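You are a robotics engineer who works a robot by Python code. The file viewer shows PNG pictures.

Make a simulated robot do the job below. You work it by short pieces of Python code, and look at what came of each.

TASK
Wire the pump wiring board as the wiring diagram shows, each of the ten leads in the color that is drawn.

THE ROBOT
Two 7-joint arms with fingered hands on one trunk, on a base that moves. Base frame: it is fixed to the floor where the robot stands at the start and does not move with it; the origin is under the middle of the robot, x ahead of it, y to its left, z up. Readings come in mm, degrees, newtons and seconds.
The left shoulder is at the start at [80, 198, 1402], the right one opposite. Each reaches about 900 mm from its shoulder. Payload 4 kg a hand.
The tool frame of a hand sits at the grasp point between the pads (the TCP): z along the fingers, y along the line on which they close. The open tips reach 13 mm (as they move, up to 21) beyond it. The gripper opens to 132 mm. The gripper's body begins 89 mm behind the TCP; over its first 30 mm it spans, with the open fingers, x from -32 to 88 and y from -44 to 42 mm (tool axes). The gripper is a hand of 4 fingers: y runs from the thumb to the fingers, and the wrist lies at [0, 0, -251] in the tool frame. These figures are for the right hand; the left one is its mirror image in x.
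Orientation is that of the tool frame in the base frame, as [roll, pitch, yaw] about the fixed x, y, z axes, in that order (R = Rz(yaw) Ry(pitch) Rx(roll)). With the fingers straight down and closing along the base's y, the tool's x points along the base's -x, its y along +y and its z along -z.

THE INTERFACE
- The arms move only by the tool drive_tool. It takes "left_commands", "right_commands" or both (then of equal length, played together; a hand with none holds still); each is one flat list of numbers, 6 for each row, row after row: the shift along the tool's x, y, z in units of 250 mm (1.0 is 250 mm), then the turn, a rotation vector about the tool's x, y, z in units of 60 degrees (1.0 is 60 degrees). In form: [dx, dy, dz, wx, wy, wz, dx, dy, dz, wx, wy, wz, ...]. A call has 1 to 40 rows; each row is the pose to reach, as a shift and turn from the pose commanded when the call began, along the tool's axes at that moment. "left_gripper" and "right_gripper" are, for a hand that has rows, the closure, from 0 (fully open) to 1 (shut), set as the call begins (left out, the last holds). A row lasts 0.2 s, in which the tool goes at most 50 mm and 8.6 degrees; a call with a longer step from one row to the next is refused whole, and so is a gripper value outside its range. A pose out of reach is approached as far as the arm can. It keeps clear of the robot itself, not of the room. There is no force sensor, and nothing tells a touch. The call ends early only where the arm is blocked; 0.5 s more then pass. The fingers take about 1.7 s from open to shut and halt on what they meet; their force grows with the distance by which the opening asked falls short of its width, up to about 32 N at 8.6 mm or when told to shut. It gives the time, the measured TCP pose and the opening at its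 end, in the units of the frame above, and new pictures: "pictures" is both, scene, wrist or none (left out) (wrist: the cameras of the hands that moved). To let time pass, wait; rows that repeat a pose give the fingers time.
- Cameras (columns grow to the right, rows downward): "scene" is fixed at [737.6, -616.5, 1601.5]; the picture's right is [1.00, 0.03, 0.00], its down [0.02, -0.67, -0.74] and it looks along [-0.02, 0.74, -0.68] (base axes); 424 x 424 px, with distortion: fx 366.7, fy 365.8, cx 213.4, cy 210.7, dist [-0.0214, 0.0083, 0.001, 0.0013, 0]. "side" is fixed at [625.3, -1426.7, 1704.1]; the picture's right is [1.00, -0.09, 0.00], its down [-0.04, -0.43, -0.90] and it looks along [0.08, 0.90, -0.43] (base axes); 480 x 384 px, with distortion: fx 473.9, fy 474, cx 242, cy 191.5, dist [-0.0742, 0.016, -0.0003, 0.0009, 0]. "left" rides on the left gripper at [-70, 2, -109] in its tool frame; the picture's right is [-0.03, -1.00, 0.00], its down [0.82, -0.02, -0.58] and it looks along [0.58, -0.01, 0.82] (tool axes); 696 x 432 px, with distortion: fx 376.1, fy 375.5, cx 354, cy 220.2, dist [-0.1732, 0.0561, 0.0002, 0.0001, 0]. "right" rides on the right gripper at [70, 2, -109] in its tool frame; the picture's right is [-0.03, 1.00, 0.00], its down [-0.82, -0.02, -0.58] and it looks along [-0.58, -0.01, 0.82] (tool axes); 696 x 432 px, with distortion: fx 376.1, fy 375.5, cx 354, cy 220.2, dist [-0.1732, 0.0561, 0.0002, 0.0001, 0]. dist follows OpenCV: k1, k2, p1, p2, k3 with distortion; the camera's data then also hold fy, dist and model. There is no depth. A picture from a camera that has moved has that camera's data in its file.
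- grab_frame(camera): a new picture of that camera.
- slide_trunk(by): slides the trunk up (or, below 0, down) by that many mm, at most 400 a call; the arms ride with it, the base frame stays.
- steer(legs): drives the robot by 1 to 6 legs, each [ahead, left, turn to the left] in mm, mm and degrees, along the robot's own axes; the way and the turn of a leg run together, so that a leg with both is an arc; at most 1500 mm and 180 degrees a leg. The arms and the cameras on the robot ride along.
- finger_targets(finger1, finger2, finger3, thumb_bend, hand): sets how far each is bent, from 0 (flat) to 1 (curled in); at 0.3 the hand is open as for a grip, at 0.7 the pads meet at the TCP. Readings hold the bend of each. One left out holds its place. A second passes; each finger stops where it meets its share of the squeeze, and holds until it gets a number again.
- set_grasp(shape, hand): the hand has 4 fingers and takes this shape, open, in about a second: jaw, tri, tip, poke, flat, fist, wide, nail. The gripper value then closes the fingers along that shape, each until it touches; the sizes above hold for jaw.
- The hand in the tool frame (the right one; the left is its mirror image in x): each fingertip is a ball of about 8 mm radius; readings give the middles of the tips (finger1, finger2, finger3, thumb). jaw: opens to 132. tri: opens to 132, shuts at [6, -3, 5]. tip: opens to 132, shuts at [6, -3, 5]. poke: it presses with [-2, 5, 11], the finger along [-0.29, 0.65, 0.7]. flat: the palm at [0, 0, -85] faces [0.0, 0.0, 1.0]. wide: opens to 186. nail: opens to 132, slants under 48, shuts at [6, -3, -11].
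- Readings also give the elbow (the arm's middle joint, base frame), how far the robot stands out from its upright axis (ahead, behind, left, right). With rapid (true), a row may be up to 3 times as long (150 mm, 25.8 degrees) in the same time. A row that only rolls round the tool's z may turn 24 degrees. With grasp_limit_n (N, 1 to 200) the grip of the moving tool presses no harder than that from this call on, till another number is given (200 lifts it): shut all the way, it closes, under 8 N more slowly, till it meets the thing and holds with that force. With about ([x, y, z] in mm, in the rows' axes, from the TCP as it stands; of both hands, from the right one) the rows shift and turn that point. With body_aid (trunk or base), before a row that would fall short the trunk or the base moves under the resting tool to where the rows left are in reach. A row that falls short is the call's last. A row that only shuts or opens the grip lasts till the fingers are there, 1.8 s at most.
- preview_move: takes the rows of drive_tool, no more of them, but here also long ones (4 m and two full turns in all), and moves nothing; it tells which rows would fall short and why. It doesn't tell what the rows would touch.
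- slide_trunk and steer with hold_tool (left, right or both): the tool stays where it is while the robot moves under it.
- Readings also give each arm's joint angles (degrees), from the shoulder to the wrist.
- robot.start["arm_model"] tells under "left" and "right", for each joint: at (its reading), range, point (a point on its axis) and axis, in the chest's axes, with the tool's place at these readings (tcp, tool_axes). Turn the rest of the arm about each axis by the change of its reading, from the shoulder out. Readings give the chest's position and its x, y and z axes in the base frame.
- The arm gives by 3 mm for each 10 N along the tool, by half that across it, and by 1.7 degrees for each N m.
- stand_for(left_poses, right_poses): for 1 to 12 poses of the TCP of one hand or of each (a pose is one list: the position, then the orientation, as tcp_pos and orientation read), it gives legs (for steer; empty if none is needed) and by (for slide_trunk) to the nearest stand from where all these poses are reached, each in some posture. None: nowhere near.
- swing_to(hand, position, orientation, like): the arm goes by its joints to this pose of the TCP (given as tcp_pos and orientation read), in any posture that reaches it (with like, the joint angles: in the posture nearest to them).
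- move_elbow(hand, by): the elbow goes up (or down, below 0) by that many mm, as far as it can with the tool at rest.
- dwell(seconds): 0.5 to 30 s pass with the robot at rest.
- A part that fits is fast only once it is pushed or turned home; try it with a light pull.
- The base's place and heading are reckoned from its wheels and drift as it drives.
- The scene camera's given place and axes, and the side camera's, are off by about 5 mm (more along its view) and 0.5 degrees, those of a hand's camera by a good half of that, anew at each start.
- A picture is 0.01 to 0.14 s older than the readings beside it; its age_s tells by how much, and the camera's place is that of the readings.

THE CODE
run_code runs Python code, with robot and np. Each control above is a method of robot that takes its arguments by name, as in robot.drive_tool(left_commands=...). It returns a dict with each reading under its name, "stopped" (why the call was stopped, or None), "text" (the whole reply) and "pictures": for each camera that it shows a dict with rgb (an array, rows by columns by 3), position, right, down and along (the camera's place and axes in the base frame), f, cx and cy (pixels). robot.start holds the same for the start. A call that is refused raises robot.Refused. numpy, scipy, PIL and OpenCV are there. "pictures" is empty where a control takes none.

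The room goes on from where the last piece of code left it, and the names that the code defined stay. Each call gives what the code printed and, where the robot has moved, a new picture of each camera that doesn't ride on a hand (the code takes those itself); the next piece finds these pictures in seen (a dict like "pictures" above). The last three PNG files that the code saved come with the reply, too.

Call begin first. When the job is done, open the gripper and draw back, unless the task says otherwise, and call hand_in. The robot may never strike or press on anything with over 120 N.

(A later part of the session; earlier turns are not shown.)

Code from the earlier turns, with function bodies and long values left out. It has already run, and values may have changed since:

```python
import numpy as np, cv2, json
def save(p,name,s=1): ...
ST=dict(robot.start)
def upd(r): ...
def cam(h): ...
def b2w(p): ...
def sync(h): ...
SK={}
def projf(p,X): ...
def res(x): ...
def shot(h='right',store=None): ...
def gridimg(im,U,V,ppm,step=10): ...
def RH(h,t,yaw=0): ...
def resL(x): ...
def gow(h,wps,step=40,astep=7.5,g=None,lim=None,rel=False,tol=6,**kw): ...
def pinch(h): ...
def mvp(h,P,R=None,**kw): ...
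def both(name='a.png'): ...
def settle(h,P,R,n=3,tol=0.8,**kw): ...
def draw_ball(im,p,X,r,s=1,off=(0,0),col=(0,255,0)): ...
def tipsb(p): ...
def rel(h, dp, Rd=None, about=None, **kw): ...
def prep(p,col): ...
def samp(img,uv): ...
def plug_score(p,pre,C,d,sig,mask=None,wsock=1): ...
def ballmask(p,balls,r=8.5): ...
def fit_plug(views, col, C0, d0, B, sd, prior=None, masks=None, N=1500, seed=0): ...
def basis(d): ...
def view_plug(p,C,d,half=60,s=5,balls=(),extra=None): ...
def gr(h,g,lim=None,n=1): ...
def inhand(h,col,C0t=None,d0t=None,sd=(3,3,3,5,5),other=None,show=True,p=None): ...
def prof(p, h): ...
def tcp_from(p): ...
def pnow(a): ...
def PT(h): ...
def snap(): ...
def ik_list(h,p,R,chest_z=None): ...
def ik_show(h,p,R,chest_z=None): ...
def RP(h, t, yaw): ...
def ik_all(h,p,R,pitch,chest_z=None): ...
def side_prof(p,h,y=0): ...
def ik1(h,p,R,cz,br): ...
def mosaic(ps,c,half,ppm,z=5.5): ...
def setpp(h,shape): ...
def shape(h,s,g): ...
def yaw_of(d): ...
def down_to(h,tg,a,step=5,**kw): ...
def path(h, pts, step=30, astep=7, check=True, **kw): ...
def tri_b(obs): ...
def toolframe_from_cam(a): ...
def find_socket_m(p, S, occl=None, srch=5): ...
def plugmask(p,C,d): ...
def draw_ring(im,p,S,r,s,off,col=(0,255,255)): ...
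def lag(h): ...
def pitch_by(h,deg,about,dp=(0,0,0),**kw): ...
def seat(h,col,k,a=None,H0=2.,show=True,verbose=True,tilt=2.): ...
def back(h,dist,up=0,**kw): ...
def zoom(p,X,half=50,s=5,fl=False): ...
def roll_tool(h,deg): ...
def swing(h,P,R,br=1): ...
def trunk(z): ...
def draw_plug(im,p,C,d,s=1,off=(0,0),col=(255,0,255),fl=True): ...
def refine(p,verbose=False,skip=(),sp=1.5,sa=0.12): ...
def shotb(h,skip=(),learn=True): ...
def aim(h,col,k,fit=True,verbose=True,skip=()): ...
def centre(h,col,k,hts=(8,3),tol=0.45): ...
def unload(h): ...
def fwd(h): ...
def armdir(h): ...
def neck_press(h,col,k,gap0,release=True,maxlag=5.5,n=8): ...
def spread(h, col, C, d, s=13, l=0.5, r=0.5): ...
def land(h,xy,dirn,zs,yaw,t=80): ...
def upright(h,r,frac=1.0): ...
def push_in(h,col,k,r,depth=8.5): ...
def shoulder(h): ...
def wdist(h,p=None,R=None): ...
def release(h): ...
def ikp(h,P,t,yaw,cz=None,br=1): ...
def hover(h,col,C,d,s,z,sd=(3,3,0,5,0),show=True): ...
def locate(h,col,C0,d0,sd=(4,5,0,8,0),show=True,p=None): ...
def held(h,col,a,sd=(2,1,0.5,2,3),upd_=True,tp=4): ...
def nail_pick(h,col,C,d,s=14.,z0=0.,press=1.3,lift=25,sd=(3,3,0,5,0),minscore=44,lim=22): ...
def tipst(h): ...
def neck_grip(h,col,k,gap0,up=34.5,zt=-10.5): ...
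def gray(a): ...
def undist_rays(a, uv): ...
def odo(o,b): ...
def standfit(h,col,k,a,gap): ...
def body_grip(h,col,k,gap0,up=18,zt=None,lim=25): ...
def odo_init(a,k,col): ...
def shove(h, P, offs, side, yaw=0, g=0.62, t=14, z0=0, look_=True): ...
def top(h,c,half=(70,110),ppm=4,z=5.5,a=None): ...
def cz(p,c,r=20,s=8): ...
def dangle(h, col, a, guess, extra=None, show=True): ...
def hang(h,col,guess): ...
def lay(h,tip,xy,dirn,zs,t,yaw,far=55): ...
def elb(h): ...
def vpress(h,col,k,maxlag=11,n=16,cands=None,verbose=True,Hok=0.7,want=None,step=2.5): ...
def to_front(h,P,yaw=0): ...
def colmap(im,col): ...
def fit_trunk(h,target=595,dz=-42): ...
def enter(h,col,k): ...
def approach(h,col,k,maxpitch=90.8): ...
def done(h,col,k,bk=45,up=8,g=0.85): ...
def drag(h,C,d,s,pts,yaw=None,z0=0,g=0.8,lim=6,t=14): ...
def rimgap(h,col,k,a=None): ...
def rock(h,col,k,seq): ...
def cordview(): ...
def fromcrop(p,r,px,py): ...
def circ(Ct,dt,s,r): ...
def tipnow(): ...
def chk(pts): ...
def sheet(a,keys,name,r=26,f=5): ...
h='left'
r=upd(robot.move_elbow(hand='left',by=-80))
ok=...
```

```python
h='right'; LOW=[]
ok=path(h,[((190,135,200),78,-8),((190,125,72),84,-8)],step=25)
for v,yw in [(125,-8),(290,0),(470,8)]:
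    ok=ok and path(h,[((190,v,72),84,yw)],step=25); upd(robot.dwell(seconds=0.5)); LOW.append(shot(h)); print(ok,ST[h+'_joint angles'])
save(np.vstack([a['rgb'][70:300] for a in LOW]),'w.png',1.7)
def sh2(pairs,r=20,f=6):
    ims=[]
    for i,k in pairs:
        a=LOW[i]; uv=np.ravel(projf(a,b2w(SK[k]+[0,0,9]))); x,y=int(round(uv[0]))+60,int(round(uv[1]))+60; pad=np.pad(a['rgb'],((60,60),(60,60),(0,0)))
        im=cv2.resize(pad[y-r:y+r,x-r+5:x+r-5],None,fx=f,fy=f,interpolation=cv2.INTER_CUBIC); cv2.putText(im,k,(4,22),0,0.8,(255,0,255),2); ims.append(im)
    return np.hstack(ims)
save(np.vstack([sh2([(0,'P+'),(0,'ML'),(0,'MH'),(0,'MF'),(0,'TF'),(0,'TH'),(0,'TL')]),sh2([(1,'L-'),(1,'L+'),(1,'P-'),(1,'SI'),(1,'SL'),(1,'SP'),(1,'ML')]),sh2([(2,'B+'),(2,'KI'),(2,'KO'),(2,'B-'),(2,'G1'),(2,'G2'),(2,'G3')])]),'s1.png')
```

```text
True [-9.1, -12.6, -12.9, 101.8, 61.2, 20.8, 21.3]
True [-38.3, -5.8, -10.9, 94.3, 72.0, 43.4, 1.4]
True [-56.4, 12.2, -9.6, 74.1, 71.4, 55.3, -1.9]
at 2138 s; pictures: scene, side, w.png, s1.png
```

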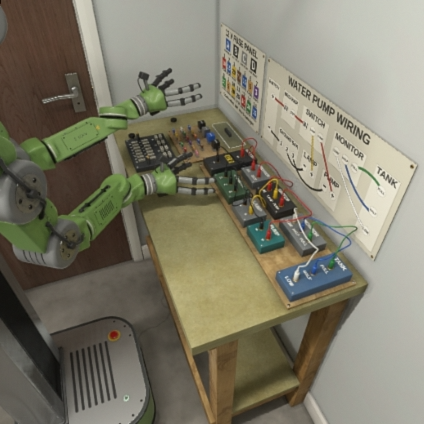

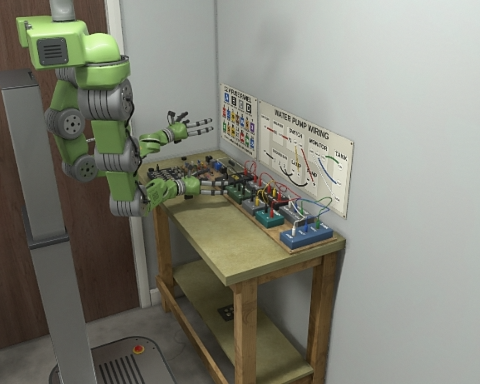

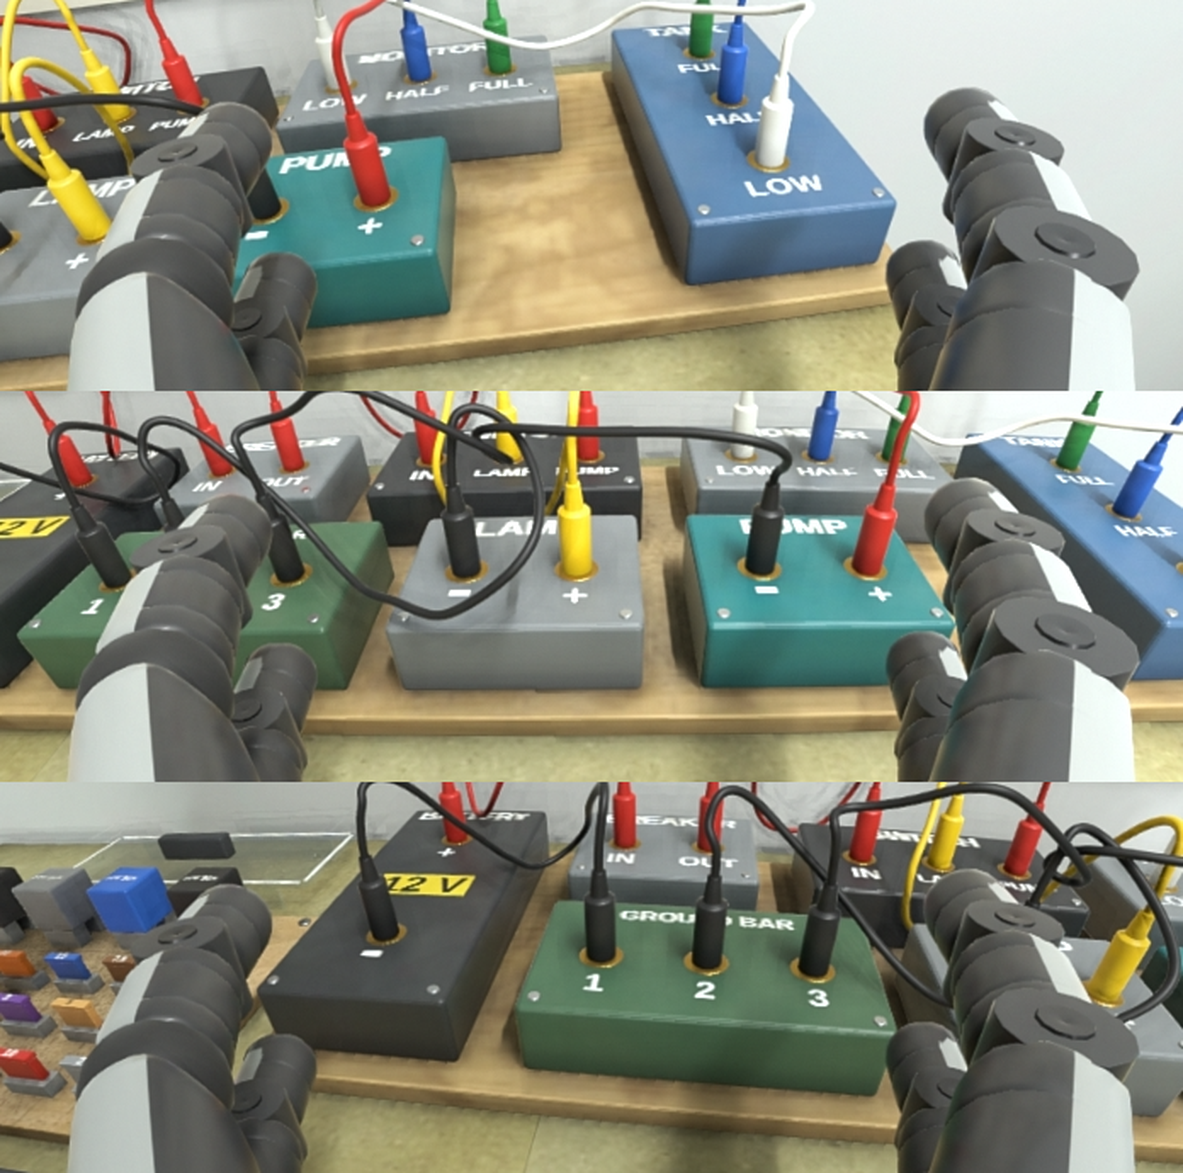

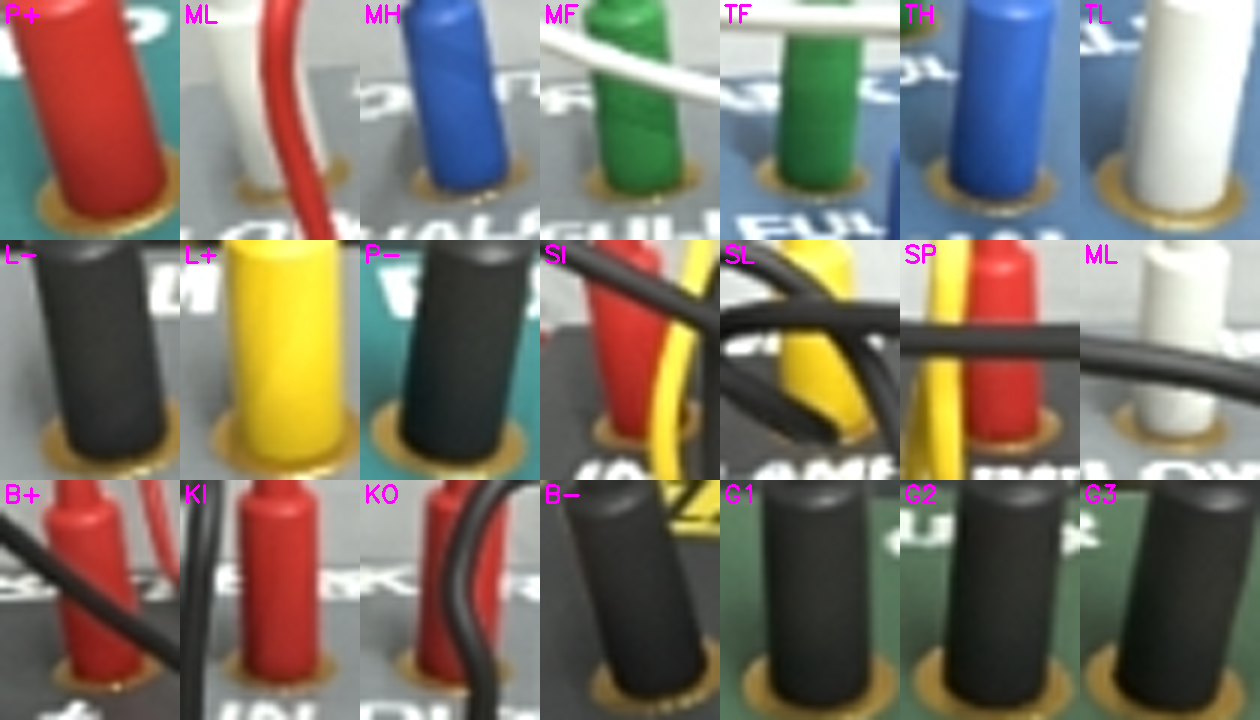

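```python
ok=path(h,[((175,440,150),82,5),((160,320,260),80,0)],step=25); upd(robot.dwell(seconds=2)); a=shot(h); save(a['rgb'],'w.png',1.9); print(ok,pinch('right'),pinch('left'),ST['left_finger_gap'],ST['right_finger_gap'])
s0=robot.start['pictures']['scene']['rgb']; s1=cam('scene')['rgb']
save(np.hstack([cv2.resize(s[100:340,100:380],None,fx=2.6,fy=2.6,interpolation=cv2.INTER_CUBIC) for s in (s0,s1)]),'cmp.png')
```

```text
True [160.02 319.55 259.11] [222.95 700.03 254.3 ] 131.7 132.0
at 2143 s; pictures: scene, side, w.png, cmp.png
```

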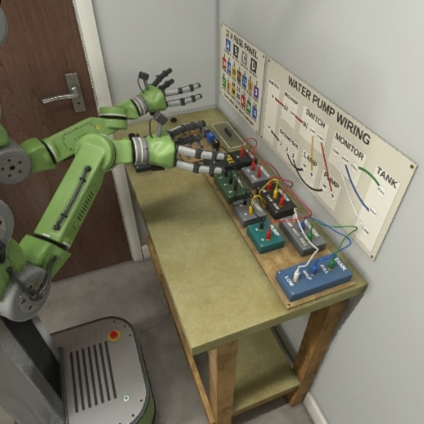

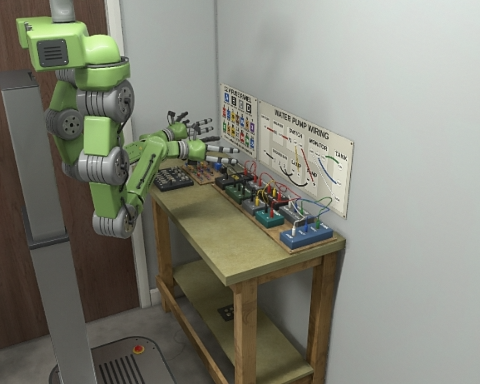

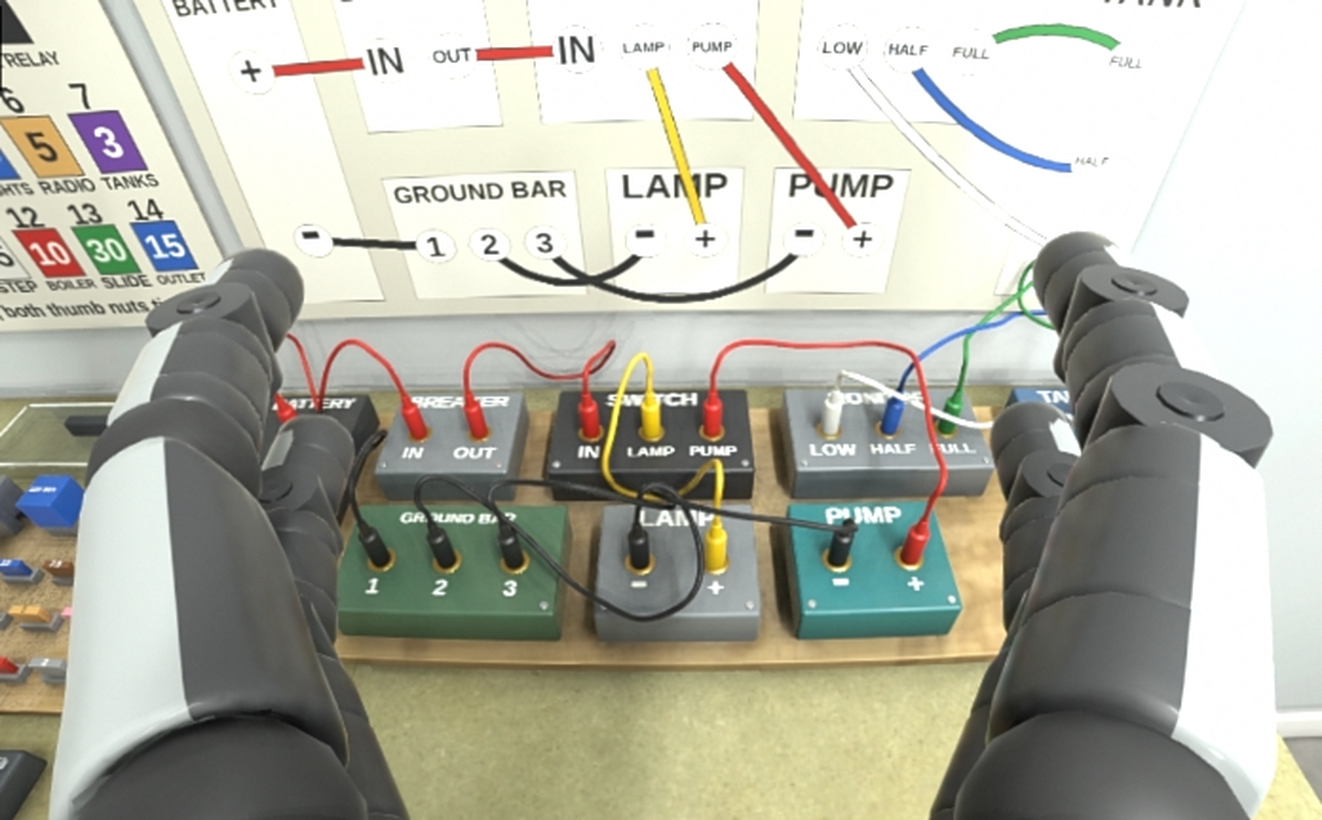

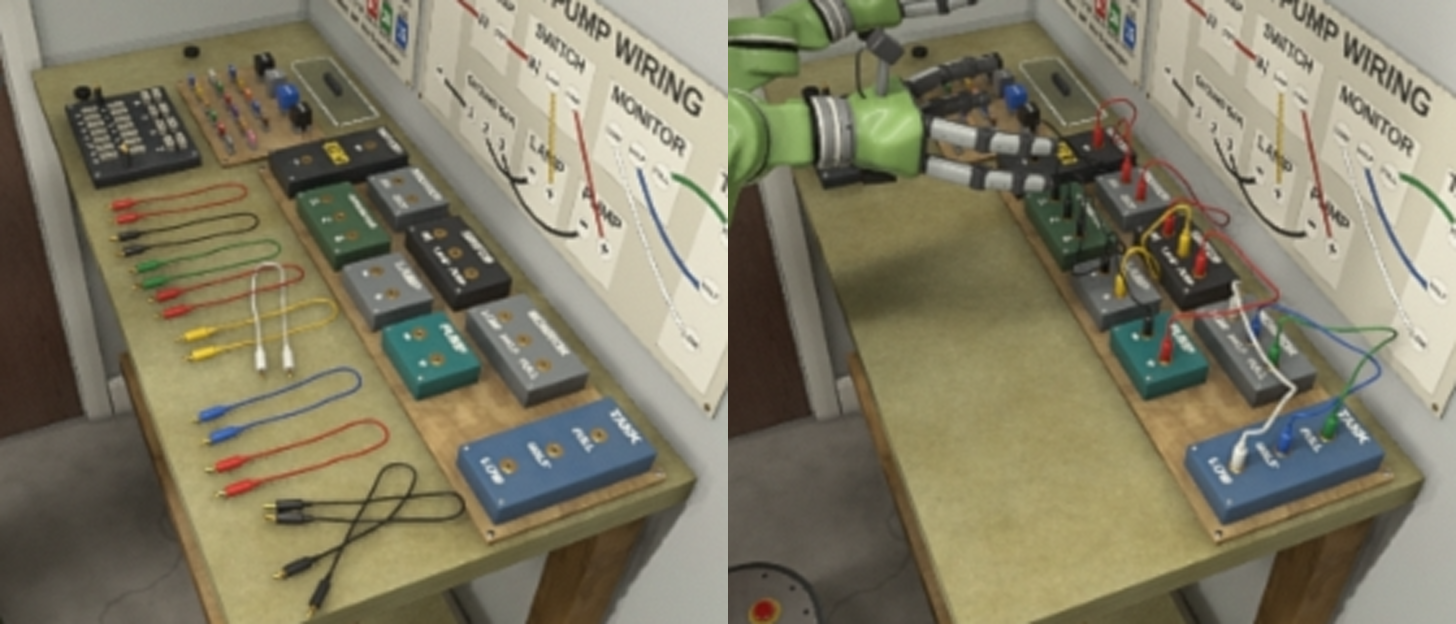

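```python
ok=path(h,[((165,150,270),76,-15),((150,20,280),74,-30)],step=25); print(ok,pinch('right'),ST[h+'_joint angles'])
s1=cam('scene')['rgb']
save(np.hstack([cv2.resize(s[110:190,110:260],None,fx=5,fy=5,interpolation=cv2.INTER_CUBIC) for s in (s0,s1)]),'cmp.png')
```

```text
True [148.75  21.07 279.32] [-3.5, -25.8, 16.6, 132.9, 123.7, 69.0, -77.0]
at 2146 s; pictures: scene, side, cmp.png
```

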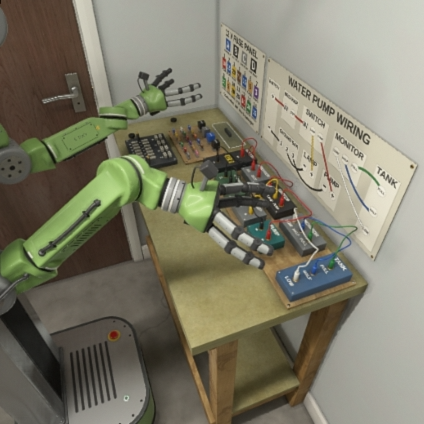

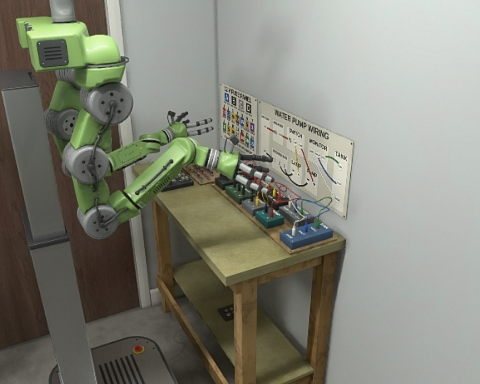

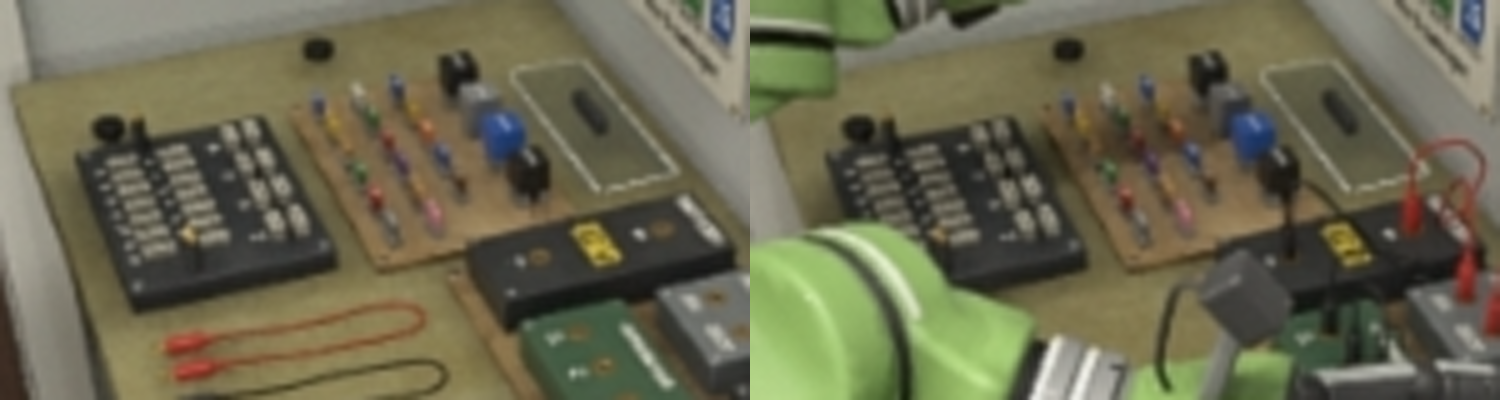

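Request:
hand_in()

```text
Handed in.
```

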